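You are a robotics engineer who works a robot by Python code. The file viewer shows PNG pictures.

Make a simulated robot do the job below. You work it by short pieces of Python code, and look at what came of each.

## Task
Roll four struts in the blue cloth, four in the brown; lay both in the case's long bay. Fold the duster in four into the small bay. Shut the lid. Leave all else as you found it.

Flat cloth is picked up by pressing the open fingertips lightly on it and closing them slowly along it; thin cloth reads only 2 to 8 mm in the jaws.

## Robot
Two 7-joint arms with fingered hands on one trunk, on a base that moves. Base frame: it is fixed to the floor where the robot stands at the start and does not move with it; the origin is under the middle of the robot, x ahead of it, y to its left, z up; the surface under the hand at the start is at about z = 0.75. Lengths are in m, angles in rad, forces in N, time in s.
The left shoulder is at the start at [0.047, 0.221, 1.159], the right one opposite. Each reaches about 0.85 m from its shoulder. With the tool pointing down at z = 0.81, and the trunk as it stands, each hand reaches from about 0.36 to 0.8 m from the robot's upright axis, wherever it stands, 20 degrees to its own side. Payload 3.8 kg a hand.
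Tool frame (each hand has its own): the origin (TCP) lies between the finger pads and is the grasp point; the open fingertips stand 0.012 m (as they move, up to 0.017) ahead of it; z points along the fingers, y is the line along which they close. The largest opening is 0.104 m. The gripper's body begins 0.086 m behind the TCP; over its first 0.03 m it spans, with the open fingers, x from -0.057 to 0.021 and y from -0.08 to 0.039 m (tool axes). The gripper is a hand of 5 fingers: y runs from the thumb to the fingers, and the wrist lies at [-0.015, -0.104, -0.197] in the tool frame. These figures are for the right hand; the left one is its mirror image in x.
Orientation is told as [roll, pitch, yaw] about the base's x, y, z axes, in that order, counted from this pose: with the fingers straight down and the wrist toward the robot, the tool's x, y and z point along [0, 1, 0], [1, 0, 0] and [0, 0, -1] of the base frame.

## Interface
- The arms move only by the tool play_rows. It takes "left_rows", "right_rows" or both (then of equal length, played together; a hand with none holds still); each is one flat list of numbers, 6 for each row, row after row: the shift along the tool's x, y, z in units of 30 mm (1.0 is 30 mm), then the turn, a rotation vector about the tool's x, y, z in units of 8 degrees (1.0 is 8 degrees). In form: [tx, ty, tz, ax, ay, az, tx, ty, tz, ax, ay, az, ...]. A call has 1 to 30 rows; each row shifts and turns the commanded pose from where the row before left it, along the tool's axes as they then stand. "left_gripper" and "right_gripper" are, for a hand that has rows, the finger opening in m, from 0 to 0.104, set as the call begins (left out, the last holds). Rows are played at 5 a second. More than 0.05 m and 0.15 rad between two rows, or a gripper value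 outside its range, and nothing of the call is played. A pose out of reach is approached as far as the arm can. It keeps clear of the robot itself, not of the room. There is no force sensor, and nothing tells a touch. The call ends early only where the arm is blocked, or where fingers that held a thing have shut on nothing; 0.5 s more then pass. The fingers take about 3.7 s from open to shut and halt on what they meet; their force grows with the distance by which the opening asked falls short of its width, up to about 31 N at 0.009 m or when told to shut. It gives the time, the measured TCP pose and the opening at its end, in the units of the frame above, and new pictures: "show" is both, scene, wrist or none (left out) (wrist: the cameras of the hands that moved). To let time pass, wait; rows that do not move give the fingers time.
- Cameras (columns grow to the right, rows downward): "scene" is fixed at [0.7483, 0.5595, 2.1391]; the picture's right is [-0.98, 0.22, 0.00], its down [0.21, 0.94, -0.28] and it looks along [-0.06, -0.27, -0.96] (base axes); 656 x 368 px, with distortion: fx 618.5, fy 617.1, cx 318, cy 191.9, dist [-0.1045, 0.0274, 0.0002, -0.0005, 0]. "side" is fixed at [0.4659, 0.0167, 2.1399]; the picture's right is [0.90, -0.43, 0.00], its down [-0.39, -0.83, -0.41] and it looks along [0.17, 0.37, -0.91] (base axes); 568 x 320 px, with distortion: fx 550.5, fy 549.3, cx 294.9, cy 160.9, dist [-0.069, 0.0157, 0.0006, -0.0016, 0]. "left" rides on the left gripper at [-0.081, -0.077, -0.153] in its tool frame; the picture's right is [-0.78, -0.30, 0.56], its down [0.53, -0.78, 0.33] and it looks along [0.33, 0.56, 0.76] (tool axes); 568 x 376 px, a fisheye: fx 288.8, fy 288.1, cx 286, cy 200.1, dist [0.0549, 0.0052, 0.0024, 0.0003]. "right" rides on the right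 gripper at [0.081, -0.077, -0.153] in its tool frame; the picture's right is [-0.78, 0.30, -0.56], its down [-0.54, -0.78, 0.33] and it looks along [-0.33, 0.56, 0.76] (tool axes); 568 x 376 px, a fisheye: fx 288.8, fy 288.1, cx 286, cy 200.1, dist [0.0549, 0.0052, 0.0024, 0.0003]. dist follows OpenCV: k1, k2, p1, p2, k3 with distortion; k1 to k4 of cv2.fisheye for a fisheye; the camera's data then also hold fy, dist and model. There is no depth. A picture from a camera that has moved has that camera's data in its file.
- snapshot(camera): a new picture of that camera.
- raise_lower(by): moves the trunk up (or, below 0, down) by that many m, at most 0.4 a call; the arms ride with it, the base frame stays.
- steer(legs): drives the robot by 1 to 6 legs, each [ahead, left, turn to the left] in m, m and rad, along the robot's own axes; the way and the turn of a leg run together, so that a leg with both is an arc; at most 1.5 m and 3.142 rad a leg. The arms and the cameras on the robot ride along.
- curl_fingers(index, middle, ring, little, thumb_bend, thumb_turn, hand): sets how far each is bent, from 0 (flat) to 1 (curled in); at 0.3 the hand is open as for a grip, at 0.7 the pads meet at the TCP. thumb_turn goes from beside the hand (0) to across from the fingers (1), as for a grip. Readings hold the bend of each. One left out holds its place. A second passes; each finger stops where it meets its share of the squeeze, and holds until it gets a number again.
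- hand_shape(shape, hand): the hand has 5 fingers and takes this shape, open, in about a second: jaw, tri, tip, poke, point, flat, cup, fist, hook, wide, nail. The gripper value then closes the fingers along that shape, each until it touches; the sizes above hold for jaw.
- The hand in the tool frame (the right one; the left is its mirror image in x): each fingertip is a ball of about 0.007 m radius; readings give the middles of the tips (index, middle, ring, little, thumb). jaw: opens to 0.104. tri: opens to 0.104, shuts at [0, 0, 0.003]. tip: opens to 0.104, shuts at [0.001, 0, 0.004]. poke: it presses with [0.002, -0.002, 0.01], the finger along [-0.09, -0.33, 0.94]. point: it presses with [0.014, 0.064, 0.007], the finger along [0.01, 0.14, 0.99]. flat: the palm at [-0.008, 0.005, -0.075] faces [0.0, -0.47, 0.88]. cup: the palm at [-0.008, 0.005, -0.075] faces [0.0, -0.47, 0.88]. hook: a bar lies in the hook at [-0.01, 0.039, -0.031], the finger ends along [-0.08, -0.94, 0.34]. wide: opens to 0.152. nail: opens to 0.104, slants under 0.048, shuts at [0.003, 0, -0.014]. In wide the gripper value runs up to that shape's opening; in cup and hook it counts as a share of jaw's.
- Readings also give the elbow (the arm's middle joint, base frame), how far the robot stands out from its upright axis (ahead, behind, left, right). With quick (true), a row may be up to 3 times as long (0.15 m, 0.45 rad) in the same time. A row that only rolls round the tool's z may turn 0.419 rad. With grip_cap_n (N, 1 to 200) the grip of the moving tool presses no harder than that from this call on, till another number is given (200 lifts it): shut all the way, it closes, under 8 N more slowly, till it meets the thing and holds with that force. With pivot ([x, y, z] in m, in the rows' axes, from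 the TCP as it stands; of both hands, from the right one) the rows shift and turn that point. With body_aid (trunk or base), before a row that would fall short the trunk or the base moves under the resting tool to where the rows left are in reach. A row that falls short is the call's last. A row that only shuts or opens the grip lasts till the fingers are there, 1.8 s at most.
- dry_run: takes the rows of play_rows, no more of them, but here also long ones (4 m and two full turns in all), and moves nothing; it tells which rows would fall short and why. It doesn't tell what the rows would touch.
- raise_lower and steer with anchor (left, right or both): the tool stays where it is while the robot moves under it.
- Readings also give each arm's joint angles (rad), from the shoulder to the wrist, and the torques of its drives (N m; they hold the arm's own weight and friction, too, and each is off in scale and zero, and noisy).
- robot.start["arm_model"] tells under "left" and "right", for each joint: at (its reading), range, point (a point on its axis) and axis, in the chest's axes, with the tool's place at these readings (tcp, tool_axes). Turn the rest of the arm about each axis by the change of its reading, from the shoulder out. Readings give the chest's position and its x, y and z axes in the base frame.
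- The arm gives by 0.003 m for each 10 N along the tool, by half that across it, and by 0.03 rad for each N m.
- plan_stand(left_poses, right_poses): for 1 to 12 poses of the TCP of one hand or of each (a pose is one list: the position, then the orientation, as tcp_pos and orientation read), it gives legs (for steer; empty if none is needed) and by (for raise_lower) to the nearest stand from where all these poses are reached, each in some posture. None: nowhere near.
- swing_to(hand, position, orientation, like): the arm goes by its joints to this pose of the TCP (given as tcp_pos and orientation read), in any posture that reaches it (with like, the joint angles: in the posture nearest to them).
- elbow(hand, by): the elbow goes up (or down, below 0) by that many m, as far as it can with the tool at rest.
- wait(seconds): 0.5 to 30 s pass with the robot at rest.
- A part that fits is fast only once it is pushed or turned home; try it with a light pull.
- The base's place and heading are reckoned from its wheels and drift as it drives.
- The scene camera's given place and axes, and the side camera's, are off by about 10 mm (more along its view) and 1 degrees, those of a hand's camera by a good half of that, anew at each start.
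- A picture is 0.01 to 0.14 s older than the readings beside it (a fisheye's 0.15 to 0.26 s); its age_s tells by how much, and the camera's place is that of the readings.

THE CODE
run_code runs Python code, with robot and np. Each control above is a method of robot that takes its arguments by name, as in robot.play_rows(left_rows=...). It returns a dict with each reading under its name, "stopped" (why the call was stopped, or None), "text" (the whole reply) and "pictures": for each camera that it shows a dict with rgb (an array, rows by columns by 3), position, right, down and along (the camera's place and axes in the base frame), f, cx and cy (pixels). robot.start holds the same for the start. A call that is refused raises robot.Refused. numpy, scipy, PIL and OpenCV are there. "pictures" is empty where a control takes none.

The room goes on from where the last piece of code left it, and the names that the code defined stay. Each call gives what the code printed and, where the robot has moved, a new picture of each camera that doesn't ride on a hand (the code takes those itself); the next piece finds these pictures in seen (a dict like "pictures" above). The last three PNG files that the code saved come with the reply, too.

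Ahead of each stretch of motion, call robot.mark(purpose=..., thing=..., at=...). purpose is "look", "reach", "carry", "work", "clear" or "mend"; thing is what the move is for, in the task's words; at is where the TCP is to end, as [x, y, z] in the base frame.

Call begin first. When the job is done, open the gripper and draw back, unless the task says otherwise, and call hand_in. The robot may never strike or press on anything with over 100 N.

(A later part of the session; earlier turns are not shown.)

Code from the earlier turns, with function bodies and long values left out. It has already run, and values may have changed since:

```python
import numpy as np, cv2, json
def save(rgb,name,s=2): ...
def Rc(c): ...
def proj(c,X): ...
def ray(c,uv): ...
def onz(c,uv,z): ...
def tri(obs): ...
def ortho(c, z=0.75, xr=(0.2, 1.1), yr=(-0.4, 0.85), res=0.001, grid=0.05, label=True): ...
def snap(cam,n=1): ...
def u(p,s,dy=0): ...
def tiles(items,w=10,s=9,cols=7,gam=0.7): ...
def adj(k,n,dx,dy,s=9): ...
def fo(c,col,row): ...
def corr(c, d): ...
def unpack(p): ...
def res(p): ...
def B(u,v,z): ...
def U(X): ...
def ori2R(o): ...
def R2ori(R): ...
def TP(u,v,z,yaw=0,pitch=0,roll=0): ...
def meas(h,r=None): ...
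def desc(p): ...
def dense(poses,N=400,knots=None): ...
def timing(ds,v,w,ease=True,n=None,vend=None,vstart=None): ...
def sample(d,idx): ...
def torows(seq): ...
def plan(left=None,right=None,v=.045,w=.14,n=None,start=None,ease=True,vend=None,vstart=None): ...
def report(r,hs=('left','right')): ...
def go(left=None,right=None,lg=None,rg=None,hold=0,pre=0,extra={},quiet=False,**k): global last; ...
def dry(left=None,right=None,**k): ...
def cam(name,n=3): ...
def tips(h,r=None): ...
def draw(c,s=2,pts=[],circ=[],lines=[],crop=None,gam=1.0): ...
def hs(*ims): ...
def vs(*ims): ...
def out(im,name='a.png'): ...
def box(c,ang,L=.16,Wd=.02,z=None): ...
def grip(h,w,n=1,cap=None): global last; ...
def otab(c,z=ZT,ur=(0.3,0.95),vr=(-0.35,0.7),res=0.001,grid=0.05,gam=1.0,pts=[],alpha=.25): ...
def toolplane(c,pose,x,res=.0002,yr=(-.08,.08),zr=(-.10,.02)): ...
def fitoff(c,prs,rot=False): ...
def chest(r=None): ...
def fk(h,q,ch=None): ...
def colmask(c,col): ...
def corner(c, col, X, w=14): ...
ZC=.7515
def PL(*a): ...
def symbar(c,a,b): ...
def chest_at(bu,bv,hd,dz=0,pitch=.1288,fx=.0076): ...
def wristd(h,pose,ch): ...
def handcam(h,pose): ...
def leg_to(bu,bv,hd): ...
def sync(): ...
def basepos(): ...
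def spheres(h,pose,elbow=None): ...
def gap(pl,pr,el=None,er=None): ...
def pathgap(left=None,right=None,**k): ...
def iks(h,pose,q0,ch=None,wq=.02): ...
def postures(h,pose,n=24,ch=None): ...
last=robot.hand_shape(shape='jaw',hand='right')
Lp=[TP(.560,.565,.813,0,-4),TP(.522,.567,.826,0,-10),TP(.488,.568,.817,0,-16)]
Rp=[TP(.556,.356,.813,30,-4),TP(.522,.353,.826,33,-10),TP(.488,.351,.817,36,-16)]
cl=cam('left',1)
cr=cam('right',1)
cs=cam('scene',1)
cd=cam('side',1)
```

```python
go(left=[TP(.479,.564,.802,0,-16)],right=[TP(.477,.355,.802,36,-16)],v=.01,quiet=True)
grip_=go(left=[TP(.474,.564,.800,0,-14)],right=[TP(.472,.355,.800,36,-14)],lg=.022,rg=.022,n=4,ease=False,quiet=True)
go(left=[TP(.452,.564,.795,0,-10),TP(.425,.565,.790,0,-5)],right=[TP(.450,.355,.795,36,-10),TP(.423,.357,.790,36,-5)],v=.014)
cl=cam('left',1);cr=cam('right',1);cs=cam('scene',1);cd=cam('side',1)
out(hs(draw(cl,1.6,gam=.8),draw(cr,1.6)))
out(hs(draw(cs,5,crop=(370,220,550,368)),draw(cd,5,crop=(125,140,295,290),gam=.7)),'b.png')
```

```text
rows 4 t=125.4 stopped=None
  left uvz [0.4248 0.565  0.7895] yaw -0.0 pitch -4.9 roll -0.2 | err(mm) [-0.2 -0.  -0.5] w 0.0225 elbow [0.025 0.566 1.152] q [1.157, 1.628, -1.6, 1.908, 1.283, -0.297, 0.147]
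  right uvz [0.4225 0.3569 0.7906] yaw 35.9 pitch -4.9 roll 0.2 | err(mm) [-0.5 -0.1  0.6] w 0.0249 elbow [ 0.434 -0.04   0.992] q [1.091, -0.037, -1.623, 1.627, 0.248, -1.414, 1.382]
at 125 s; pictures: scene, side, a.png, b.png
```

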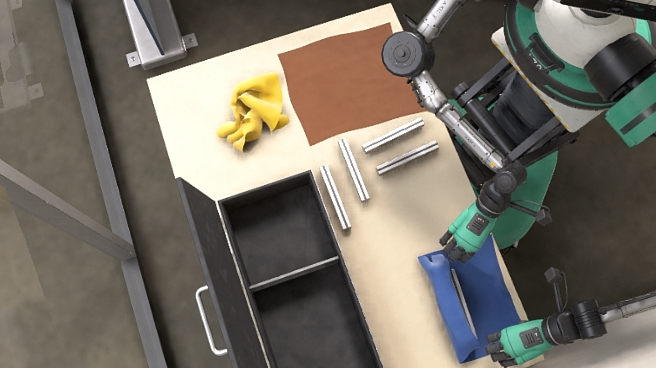

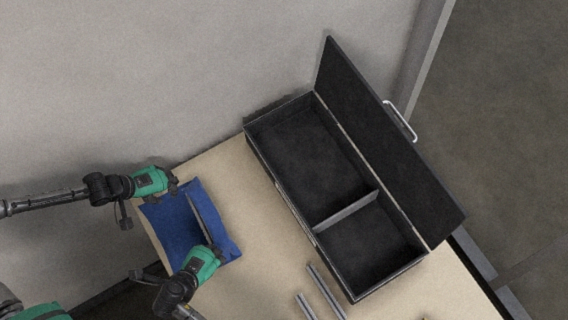

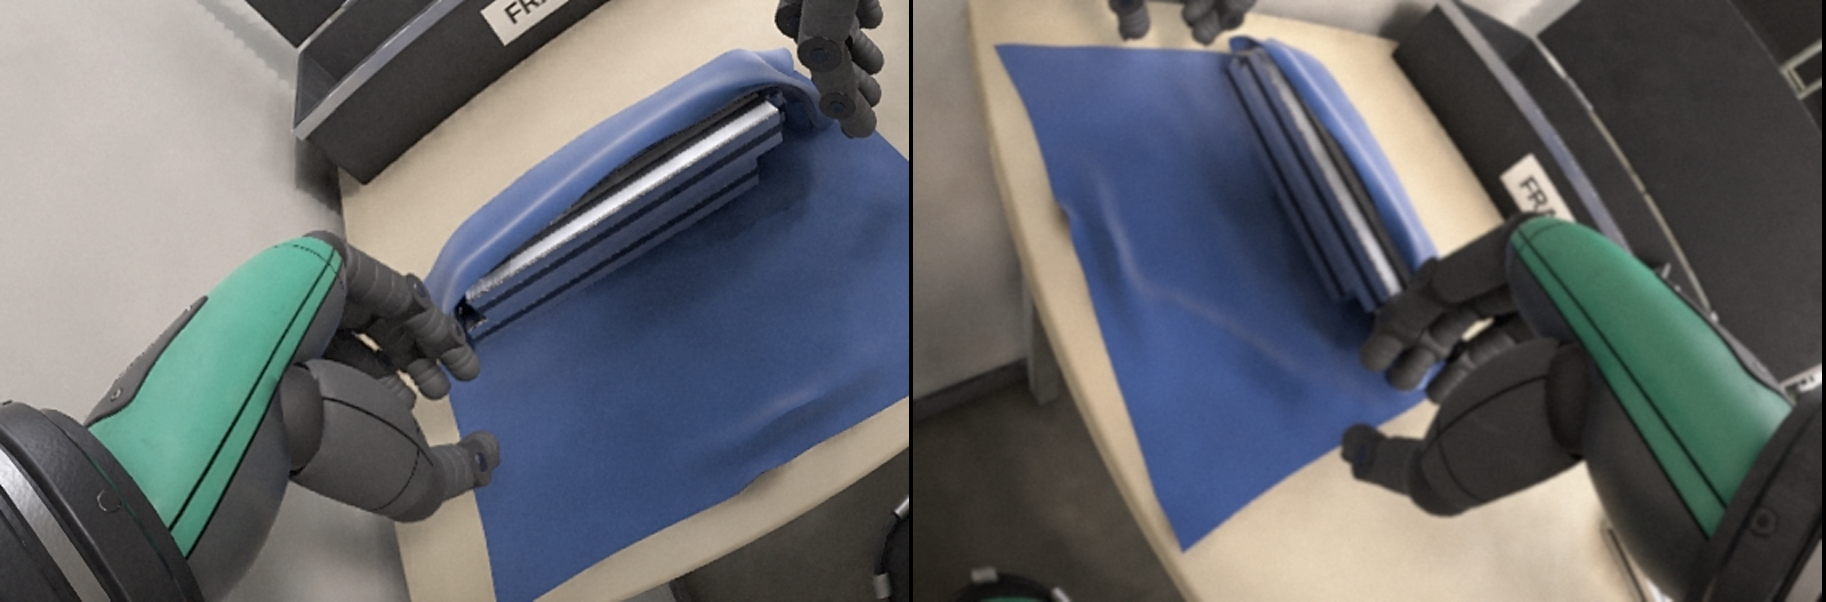

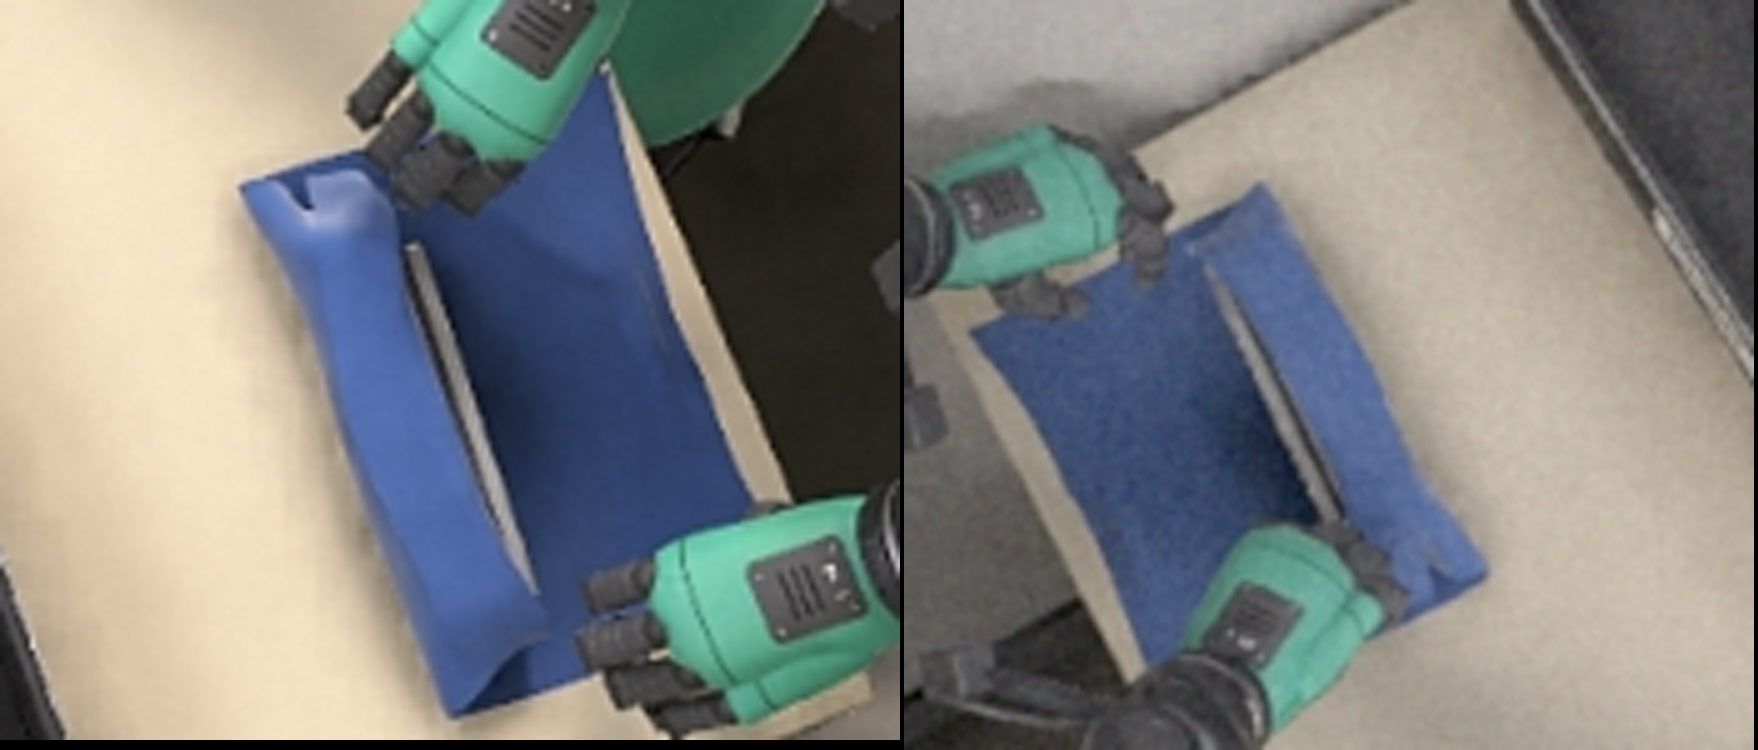

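```python
out(vs(hs(otab(cs,.798,(.42,.56),(.31,.62),.0004,.02,gam=.7),otab(cd,.798,(.42,.56),(.31,.62),.0004,.02,gam=.6)),hs(otab(cl,.798,(.42,.56),(.31,.62),.0004,.02,gam=.6),otab(cr,.798,(.42,.56),(.31,.62),.0004,.02,gam=.6))),'b.png')
for yl,yr_,vl,vr_ in[(0,50,.52,.39),(-10,50,.515,.39),(-15,45,.515,.385),(0,60,.52,.39)]:
    print(yl,yr_,gap(TP(.48,vl,.805,yl,8),TP(.49,vr_-.025,.805,yr_,8)))
```

```text
0 50 (0.02, (12, 12))
-10 50 (0.02, (12, 12))
-15 45 (0.022, (12, 12))
0 60 (0.035, (12, 12))
at 125 s; pictures: b.png
```

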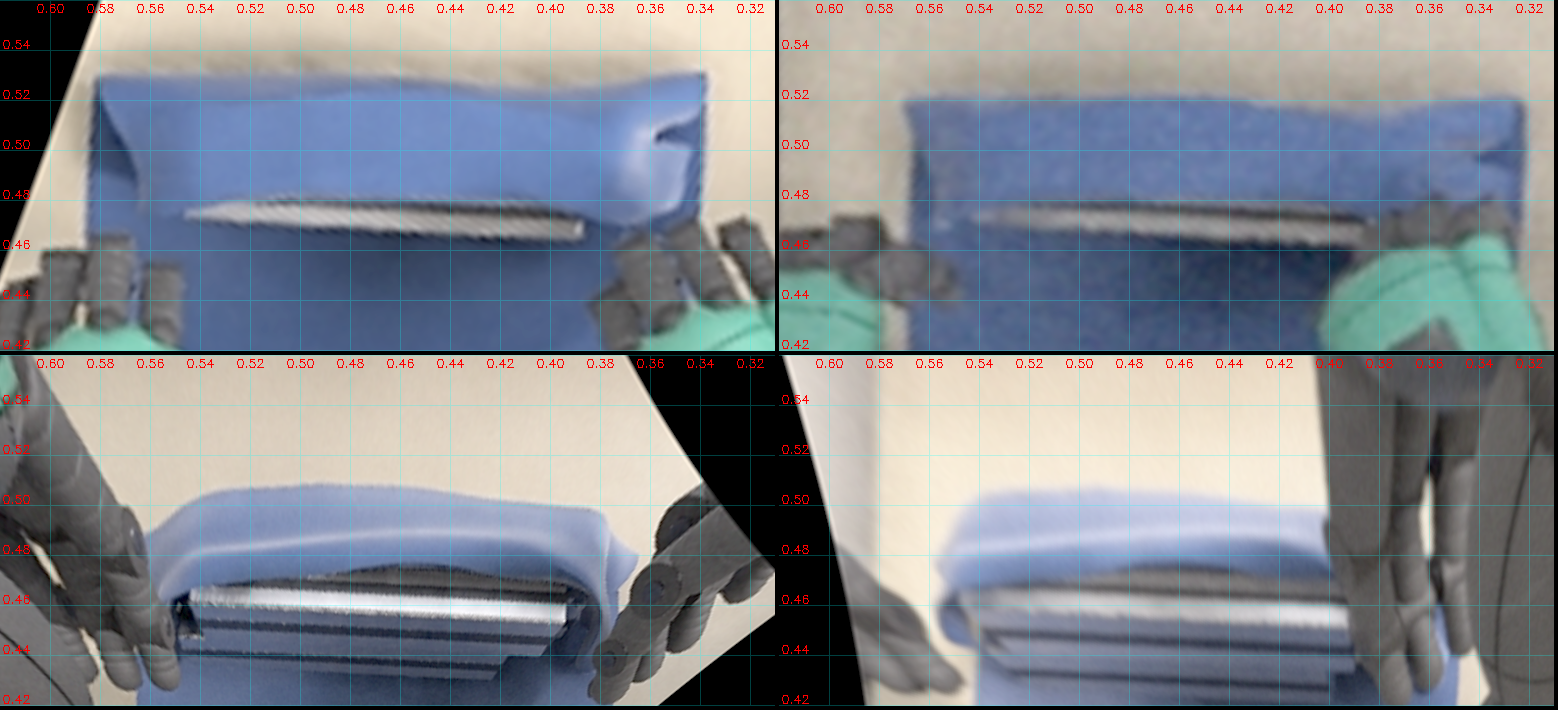

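```python
def at(tipuvz,off,yaw=0,pitch=0,roll=0):
    p,R=TP(*tipuvz,yaw,pitch,roll); return (p-R@np.array(off),R)
oL=[.0025,.051,.004]; oR=[-.0025,.051,.004]
robot.mark(purpose='work',thing='stroke the tail of the blue flap over the struts',at=B(.41,.53,.80).tolist())
Lp=[TP(.425,.555,.825,-6,0),at((.49,.518,.828),oL,-15,3),at((.504,.515,.8025),oL,-15,3)]
Rp=[TP(.425,.362,.825,38,0),at((.487,.408,.828),oR,40,3,-5),at((.499,.408,.8025),oR,40,3,-5)]
Lp2=[at((.466,.515,.8015),oL,-15,3),at((.452,.515,.796),oL,-15,3)]; Rp2=[at((.461,.408,.8015),oR,40,3,-5),at((.446,.408,.796),oR,40,3,-5)]
print(pathgap(left=Lp+Lp2,right=Rp+Rp2)); r=dry(left=Lp+Lp2,right=Rp+Rp2)
if 'every row' in r['text']:
    go(left=Lp,right=Rp,lg=.088,rg=.088,n=12,v=.02)
    print(U(tips('left')),U(tips('right')),last['left_joint torques'],last['right_joint torques'])
    cl=cam('left',1);cr=cam('right',1)
    out(hs(draw(cl,1.6,gam=.7),draw(cr,1.6,gam=.8)))
```

```text
((0.013, (12, 12)), 4)
7 rows: every row is in reach
left fingertips at the last pose, as now bent (base frame): [[0.36, 0.558, 0.797], [0.362, 0.574, 0.797], [0.366, 0.59, 0.801], [0.37, 0.605, 0.813], [0.324, 0.569, 0.8]]
right fingertips at the last pose, as now bent (base frame): [[0.37, 0.436, 0.798], [0.382, 0.424, 0.8], [0.395, 0.414, 0.804], [0.407, 0.406, 0.817], [0.348, 0.405, 0.801]]
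rows 12 t=128.8 stopped=None
  left uvz [0.4543 0.5257 0.8087] yaw -15.0 pitch 3.0 roll 0.1 | err(mm) [-0.  -0.  -0.5] w 0.0891 elbow [0.062 0.572 1.136] q [1.203, 1.491, -1.478, 1.861, 1.546, -0.613, -0.23]
  right uvz [0.4583 0.3779 0.8092] yaw 40.1 pitch 2.8 roll -4.9 | err(mm) [0.  0.3 0.3] w 0.0858 elbow [ 0.435 -0.007  1.019] q [1.183, -0.147, -1.527, 1.398, 0.475, -1.398, 1.117]
[[0.5011 0.5073 0.8026]
 [0.5063 0.5234 0.8027]
 [0.5116 0.5385 0.8056]
 [0.5154 0.5538 0.8223]
 [0.404  0.5392 0.8091]] [[0.4931 0.415  0.8018]
 [0.5043 0.4018 0.8037]
 [0.5147 0.3891 0.8091]
 [0.5249 0.3801 0.826 ]
 [0.42   0.344  0.809 ]] [8.1, 5.16, 7.44, 1.13, 0.03, 0.83, -0.01] [12.43, -4.47, 6.45, 4.26, -0.85, 0.2, 0.37]
at 129 s; pictures: scene, side, a.png
```

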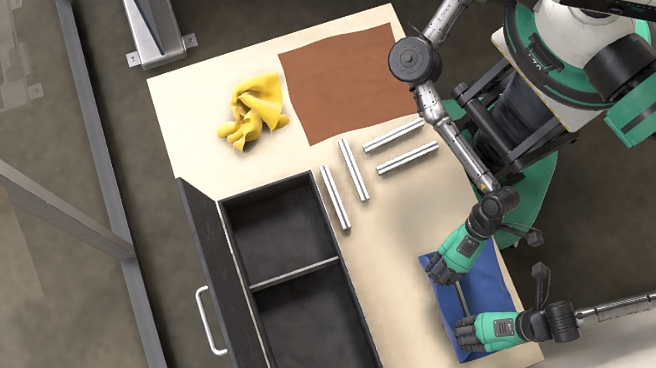

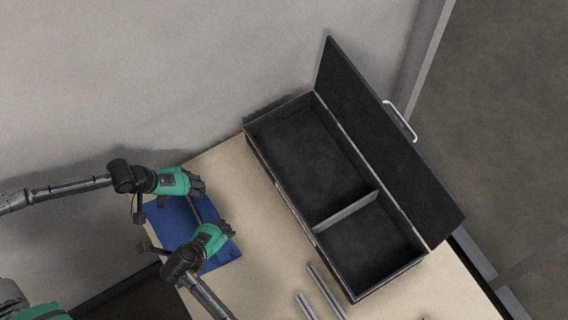

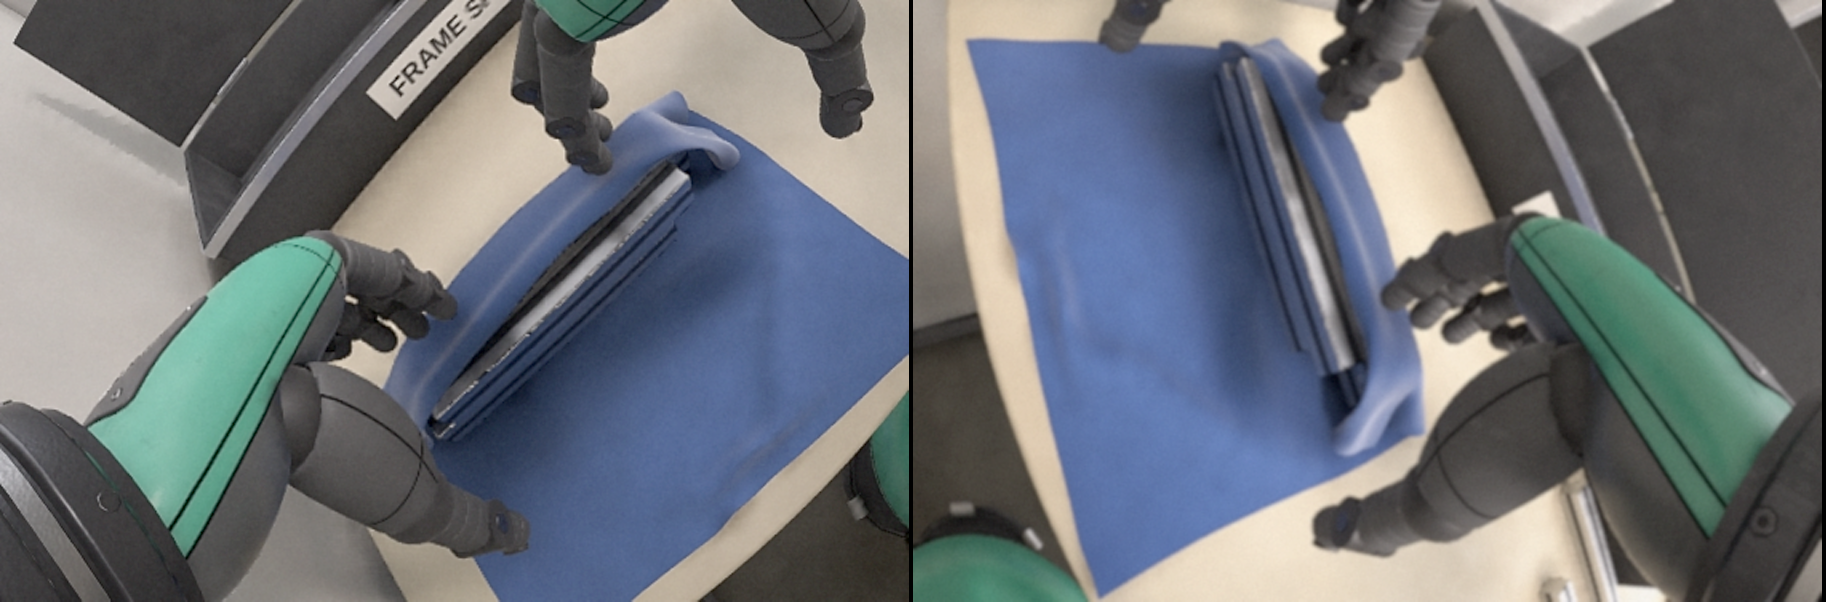

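```python
Lp=[at((.503,.515,.7995),oL,-15,3),at((.485,.515,.7995),oL,-15,3),at((.469,.515,.7995),oL,-15,3)]
Rp=[at((.498,.408,.7995),oR,40,3,-5),at((.480,.408,.7995),oR,40,3,-5),at((.464,.408,.7995),oR,40,3,-5)]
go(left=Lp,right=Rp,v=.008)
print(last['left_joint torques'],last['right_joint torques'])
cl=cam('left',1);cr=cam('right',1);cs=cam('scene',1);cd=cam('side',1)
out(hs(draw(cl,1.6,gam=.7),draw(cr,1.6,gam=.8)))
out(hs(draw(cs,5,crop=(370,220,550,368)),draw(cd,5,crop=(125,140,295,290),gam=.7)),'b.png')
```

```text
rows 5 t=130.2 stopped=None
  left uvz [0.4193 0.5261 0.8062] yaw -15.0 pitch 2.9 roll 0.1 | err(mm) [-0.1  0.4  0. ] w 0.0891 elbow [0.035 0.567 1.149] q [1.164, 1.597, -1.492, 1.948, 1.564, -0.56, -0.262]
  right uvz [0.4225 0.3776 0.8063] yaw 40.1 pitch 2.7 roll -4.8 | err(mm) [-0.8  0.1  0.4] w 0.0858 elbow [ 0.426 -0.002  1.011] q [1.148, -0.173, -1.555, 1.452, 0.436, -1.456, 1.178]
[6.86, 5.21, 7.51, 0.71, 0.11, 0.65, -0.01] [11.01, -5.48, 6.71, 4.3, -0.82, 0.07, 0.33]
at 130 s; pictures: scene, side, a.png, b.png
```

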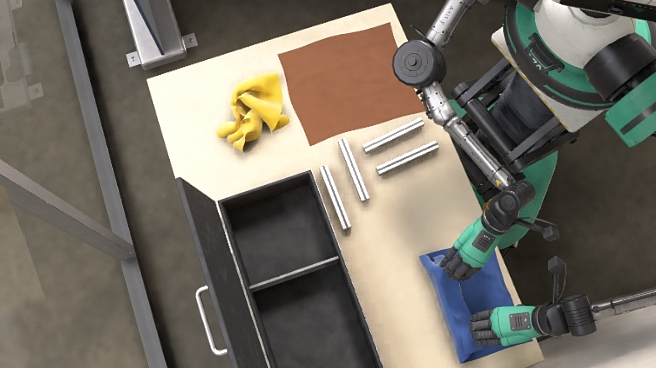

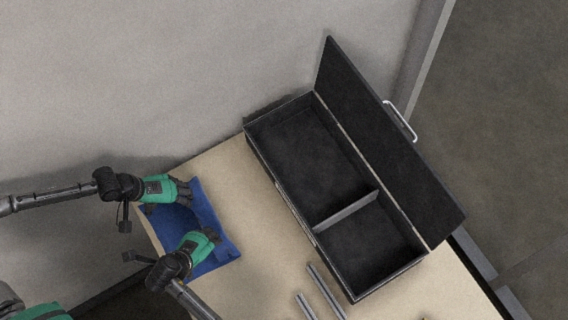

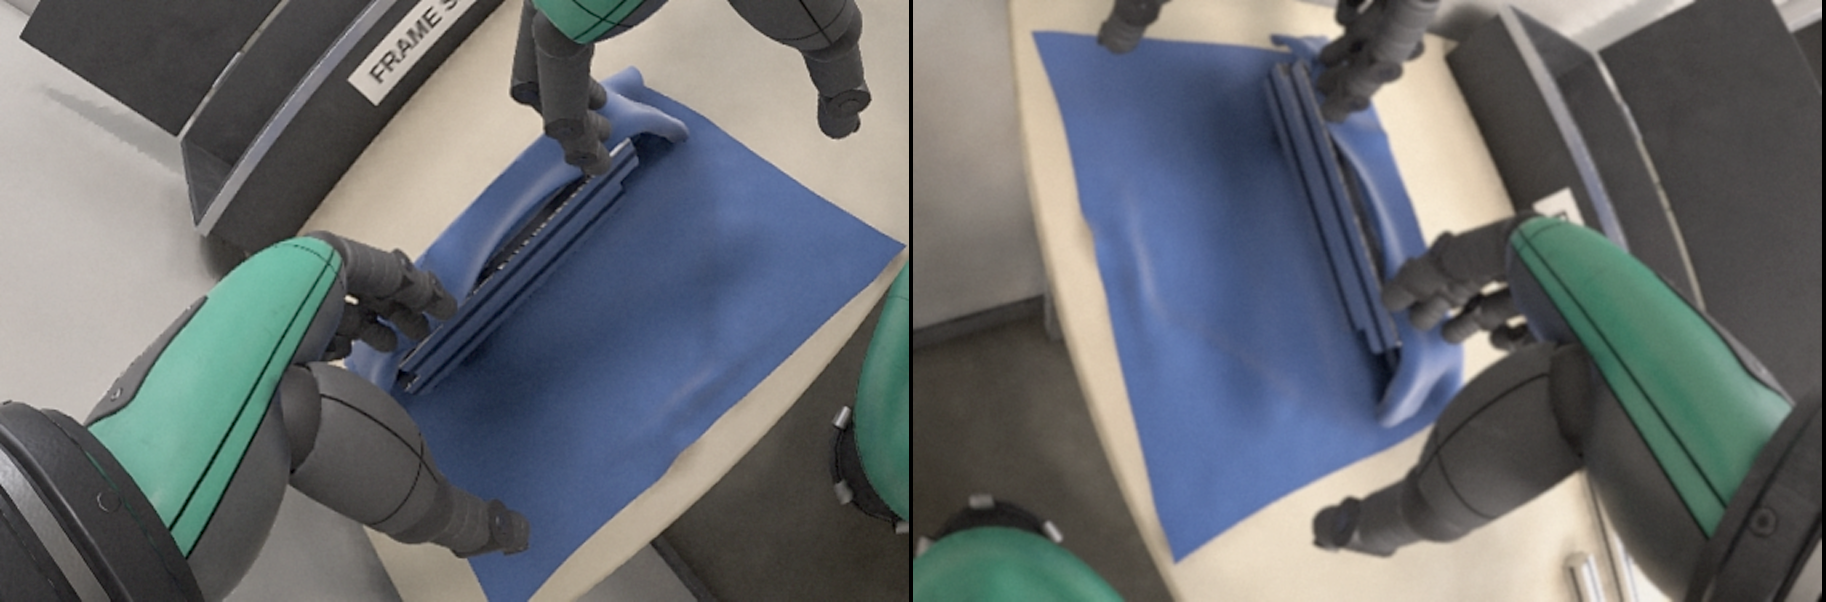

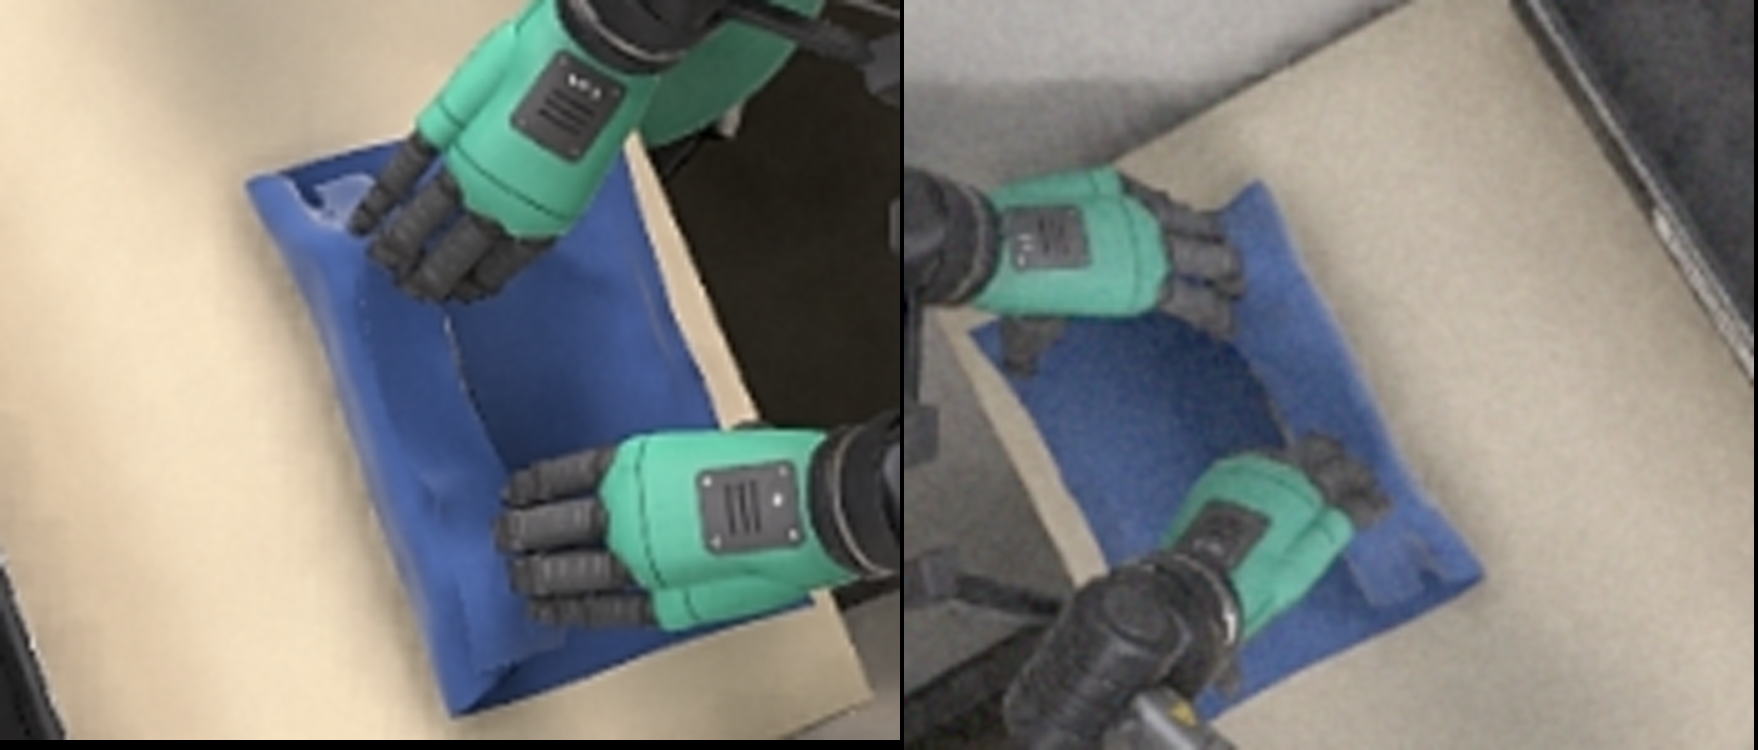

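```python
cs=cam('scene',3);cd=cam('side',4)
def enh(im,lo=1,hi=99):
    a,b=np.percentile(im[...,2][im[...,2]>im[...,0]+15],[lo,hi]); g=np.clip((im[...,2].astype(float)-a)/(b-a),0,1); return (np.stack([g]*3,-1)*255).astype(np.uint8)
A=otab(cs,.798,(.42,.56),(.31,.62),.0003,0);Bb=otab(cd,.798,(.42,.56),(.31,.62),.0003,0)
out(vs(otab(cs,.798,(.42,.56),(.31,.62),.0003,.02,gam=.7),enh(A),enh(Bb)),'b.png')
out(hs(draw(cl,4,gam=.55,crop=(200,30,450,260)),draw(cr,4,gam=.55,crop=(190,10,360,280))))
```

```text
at 130 s; pictures: b.png, a.png
```

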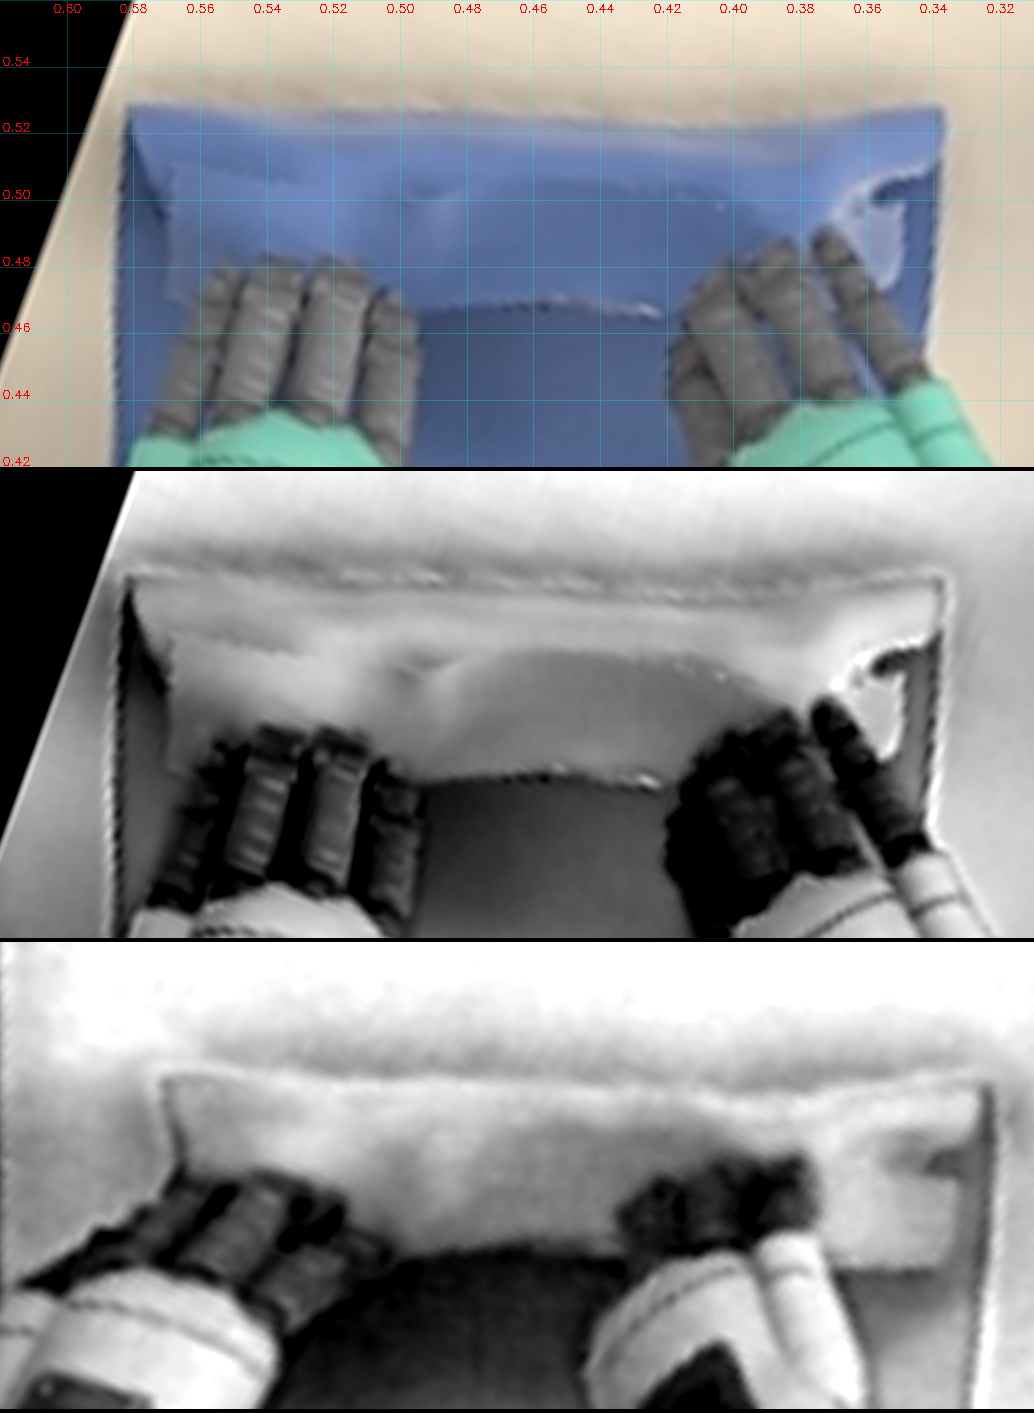

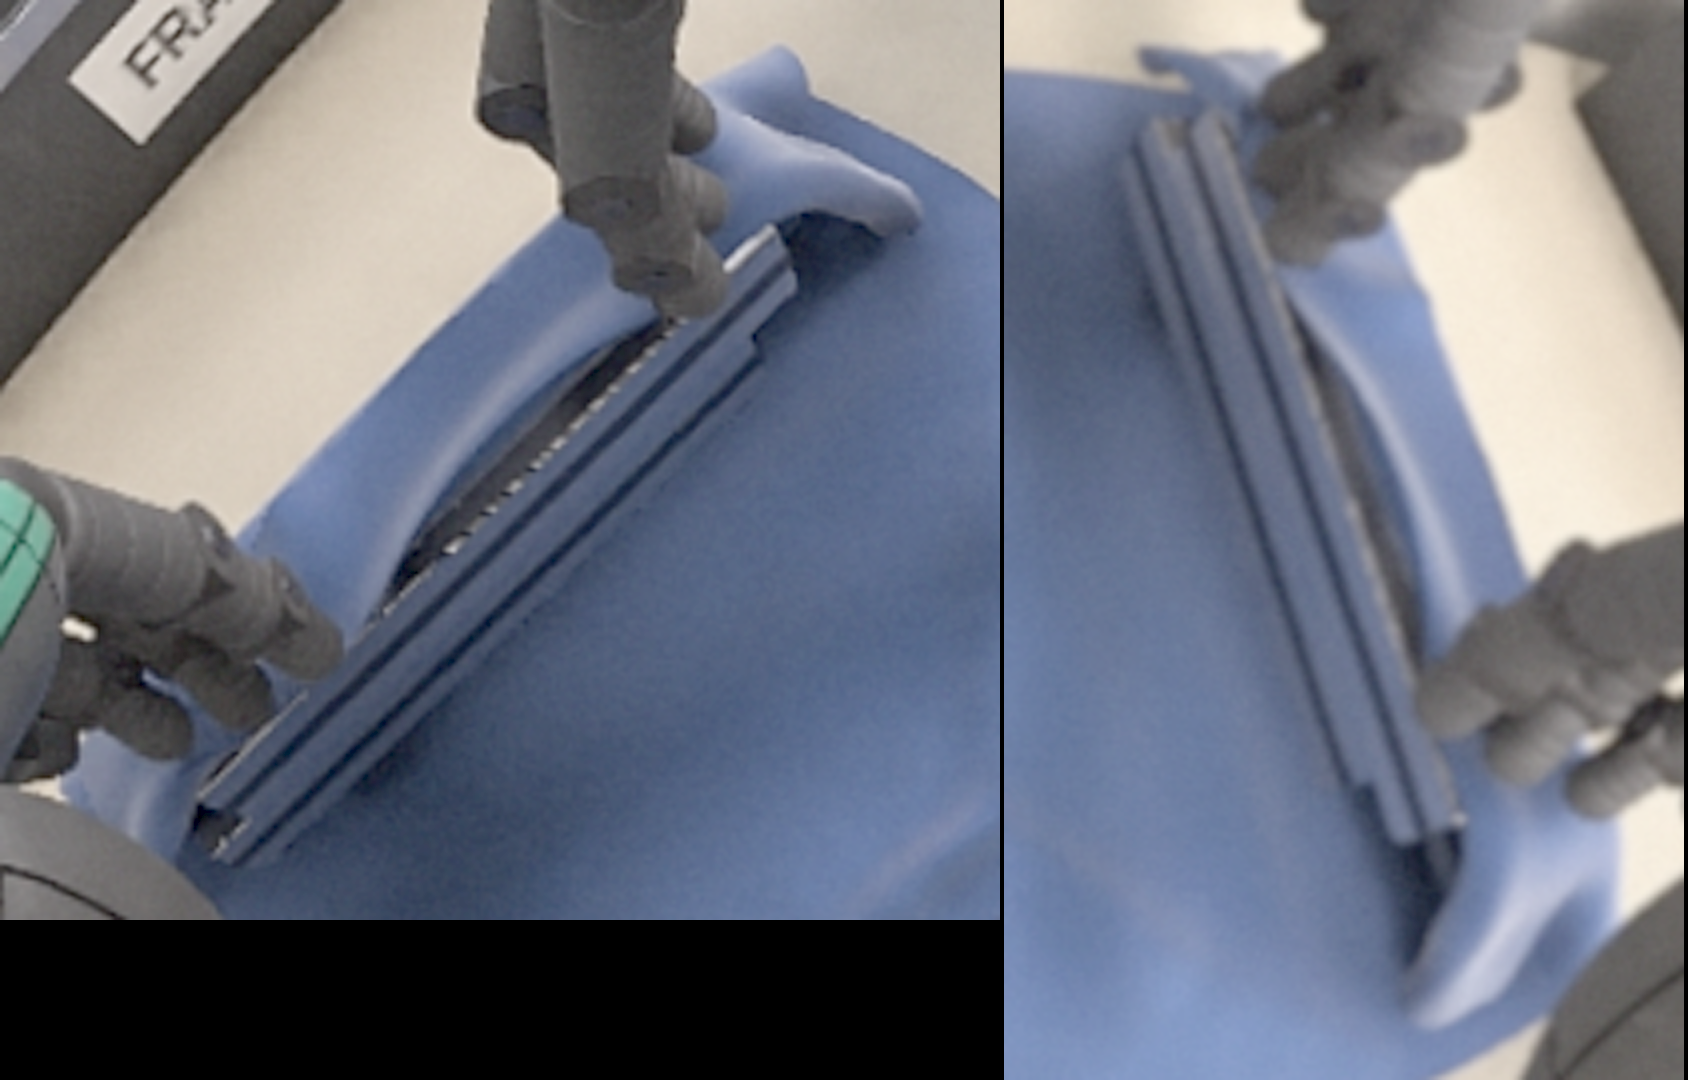

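```python
robot.mark(purpose='mend',thing='stroke the tail of the blue flap over the struts',at=B(.41,.53,.80).tolist())
Lp=[at((.478,.517,.815),oL,-17,3),at((.498,.517,.812),oL,-17,3),at((.499,.517,.7965),oL,-17,3)]
Rp=[at((.473,.416,.815),oR,44,3,-3),at((.493,.418,.812),oR,44,3,-3),at((.494,.418,.7965),oR,44,3,-3)]
print(pathgap(left=Lp,right=Rp))
go(left=Lp,right=Rp,v=.014)
print(last['left_joint torques'],last['right_joint torques'],last['left_fingertips'][:2],last['right_fingertips'][:2])
Lp=[at((.469,.517,.7965),oL,-17,3)]; Rp=[at((.464,.418,.7965),oR,44,3,-3)]
go(left=Lp,right=Rp,v=.007)
print(last['left_joint torques'],last['right_joint torques'])
cl=cam('left',1);cr=cam('right',1);cs=cam('scene',2)
out(hs(draw(cl,4,gam=.55,crop=(200,30,450,260)),draw(cr,4,gam=.55,crop=(190,10,360,280))))
out(vs(otab(cs,.798,(.42,.56),(.31,.62),.0003,.02,gam=.7),enh(otab(cs,.798,(.42,.56),(.31,.62),.0003,0))),'b.png')
```

```text
((0.013, (12, 12)), 0)
rows 5 t=131.7 stopped=None
  left uvz [0.4496 0.5297 0.8034] yaw -17.0 pitch 2.8 roll 0.1 | err(mm) [-0.1  0.3  0.2] w 0.0891 elbow [0.061 0.572 1.135] q [1.169, 1.494, -1.461, 1.838, 1.611, -0.602, -0.33]
  right uvz [0.4554 0.3843 0.8039] yaw 43.9 pitch 2.7 roll -3.1 | err(mm) [-0.2 -0.4  0.9] w 0.0855 elbow [ 0.436 -0.01   1.016] q [1.175, -0.136, -1.525, 1.389, 0.494, -1.325, 1.066]
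[7.52, 5.35, 6.85, 1.0, 0.08, 0.54, -0.09] [10.84, -3.49, 5.08, 3.69, -0.61, 0.1, 0.36] [[-0.0056, 0.0502, 0.0035], [0.0113, 0.051, 0.0034]] [[0.0064, 0.0508, 0.0044], [-0.011, 0.0508, 0.004]]
rows 5 t=133.3 stopped=None
  left uvz [0.42   0.5296 0.8037] yaw -17.0 pitch 2.8 roll 0.1 | err(mm) [0.2 0.2 0.5] w 0.0888 elbow [0.037 0.568 1.148] q [1.141, 1.59, -1.47, 1.922, 1.63, -0.562, -0.358]
  right uvz [0.4257 0.3848 0.8039] yaw 43.9 pitch 2.7 roll -3.1 | err(mm) [0.1 0.1 0.9] w 0.0849 elbow [ 0.429 -0.006  1.01 ] q [1.15, -0.157, -1.545, 1.442, 0.459, -1.379, 1.119]
[6.71, 5.45, 6.75, 0.96, 0.11, 0.29, -0.03] [10.36, -5.01, 5.73, 3.86, -0.44, 0.14, 0.29]
at 133 s; pictures: scene, side, a.png, b.png
```

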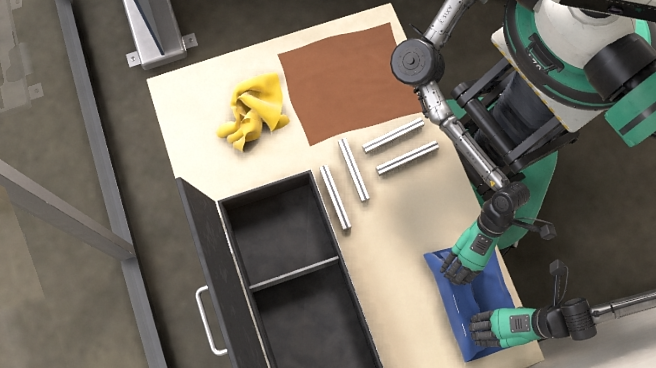

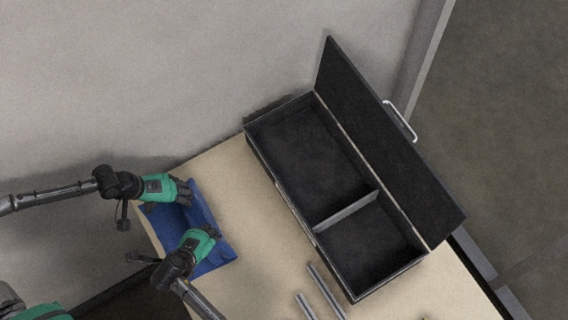

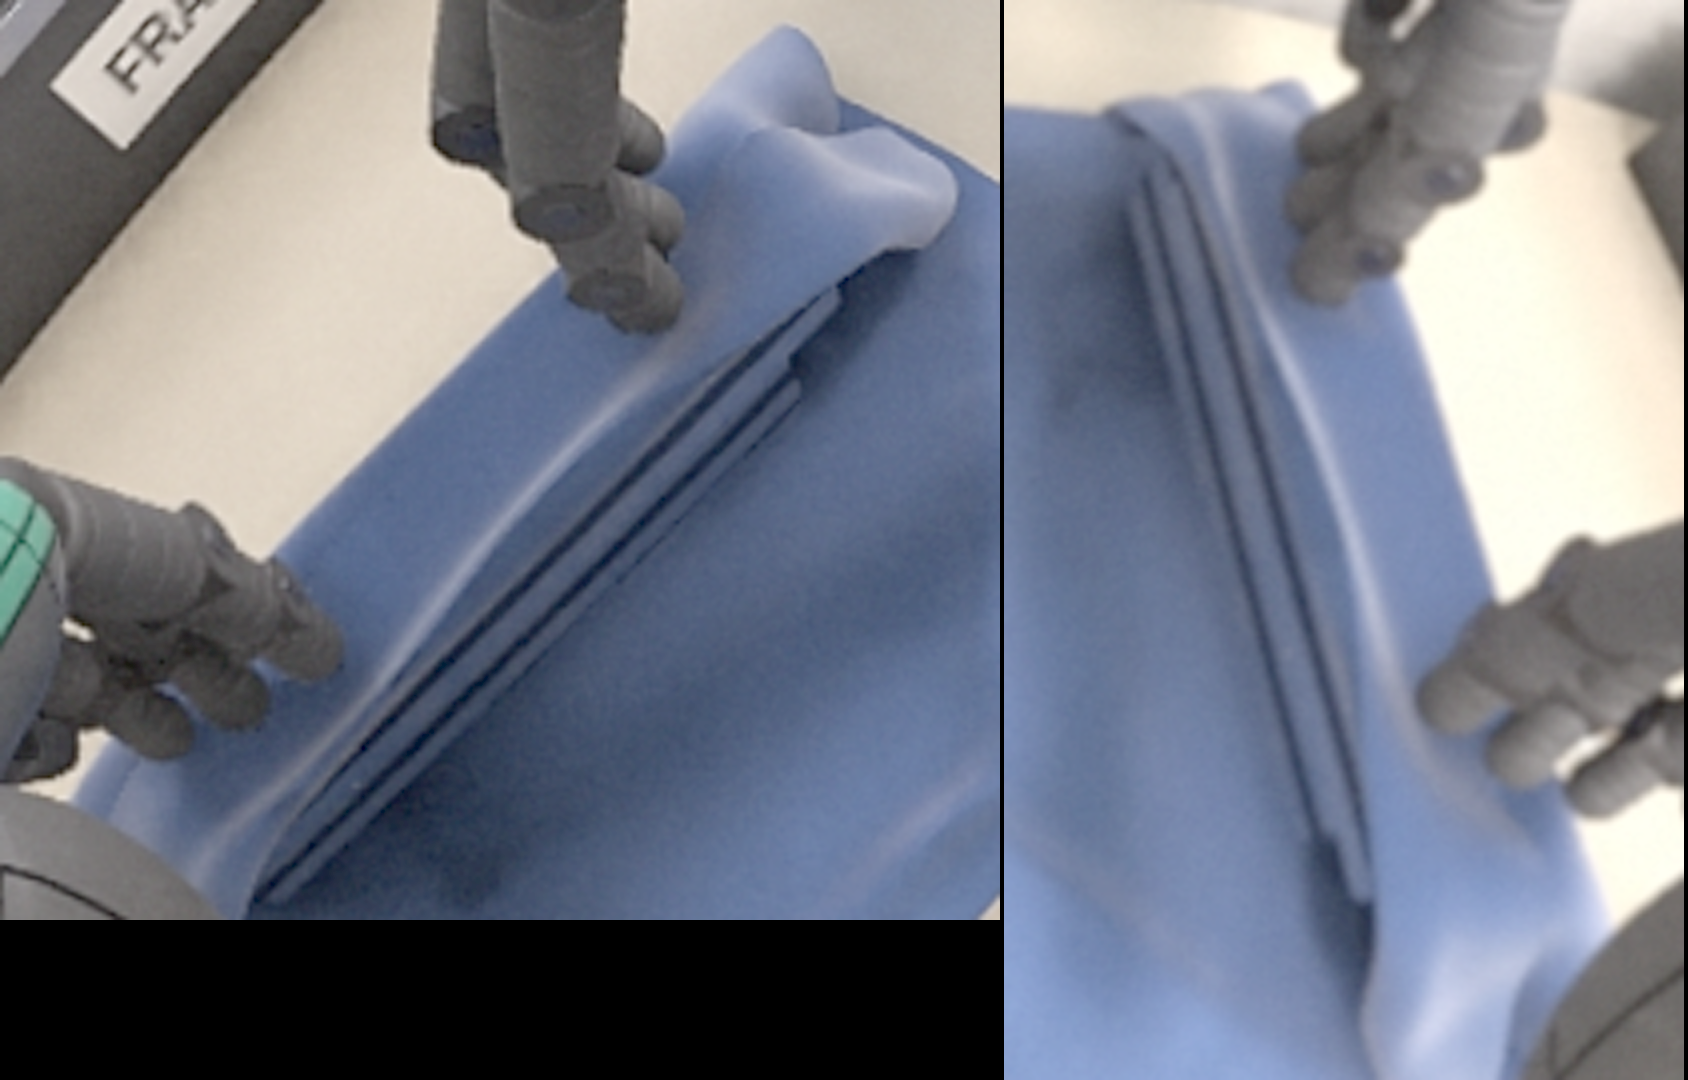

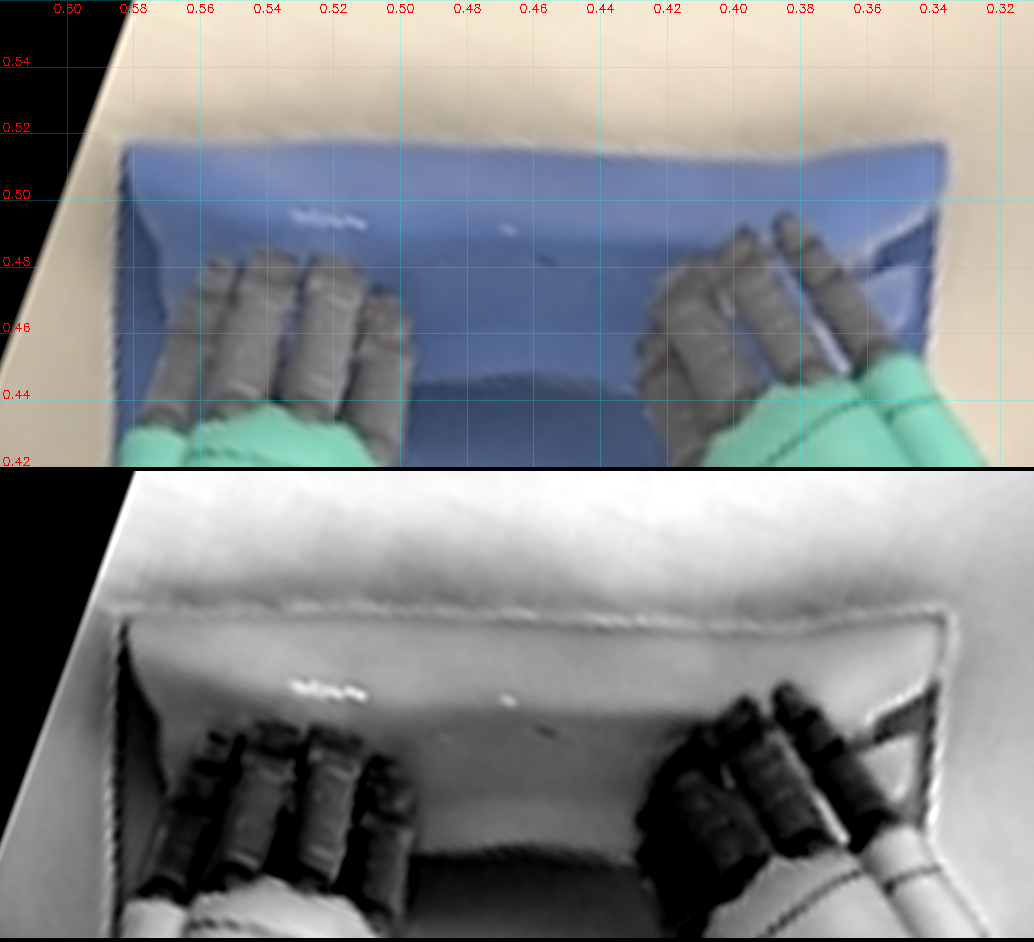

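```python
for p,z in[((560,625),.7795),((640,560),.7795),((600,572),.7605),((500,668),.7605),((700,470),.7605),((700,400),.7795),((600,498),.7795),((480,608),.7795)]:
    q=((p[0]+.5)/4-.5+200,(p[1]+.5)/4-.5+30); print(p,z,U(onz(cl,q,z)))
out(vs(hs(otab(cl,.7605,(.42,.52),(.34,.58),.0003,.01,gam=.5),otab(cl,.7805,(.42,.52),(.34,.58),.0003,.01,gam=.5)),hs(otab(cr,.7605,(.42,.52),(.34,.58),.0003,.01,gam=.5),otab(cr,.7805,(.42,.52),(.34,.58),.0003,.01,gam=.5))))
```

```text
(560, 625) 0.7795 [0.4388 0.4759 0.7795]
(640, 560) 0.7795 [0.4354 0.4574 0.7795]
(600, 572) 0.7605 [0.4515 0.4627 0.7605]
(500, 668) 0.7605 [0.4539 0.491  0.7605]
(700, 470) 0.7605 [0.4499 0.4337 0.7605]
(700, 400) 0.7795 [0.4486 0.4265 0.7795]
(600, 498) 0.7795 [0.4509 0.453  0.7795]
(480, 608) 0.7795 [0.4546 0.4839 0.7795]
at 133 s; pictures: a.png
```

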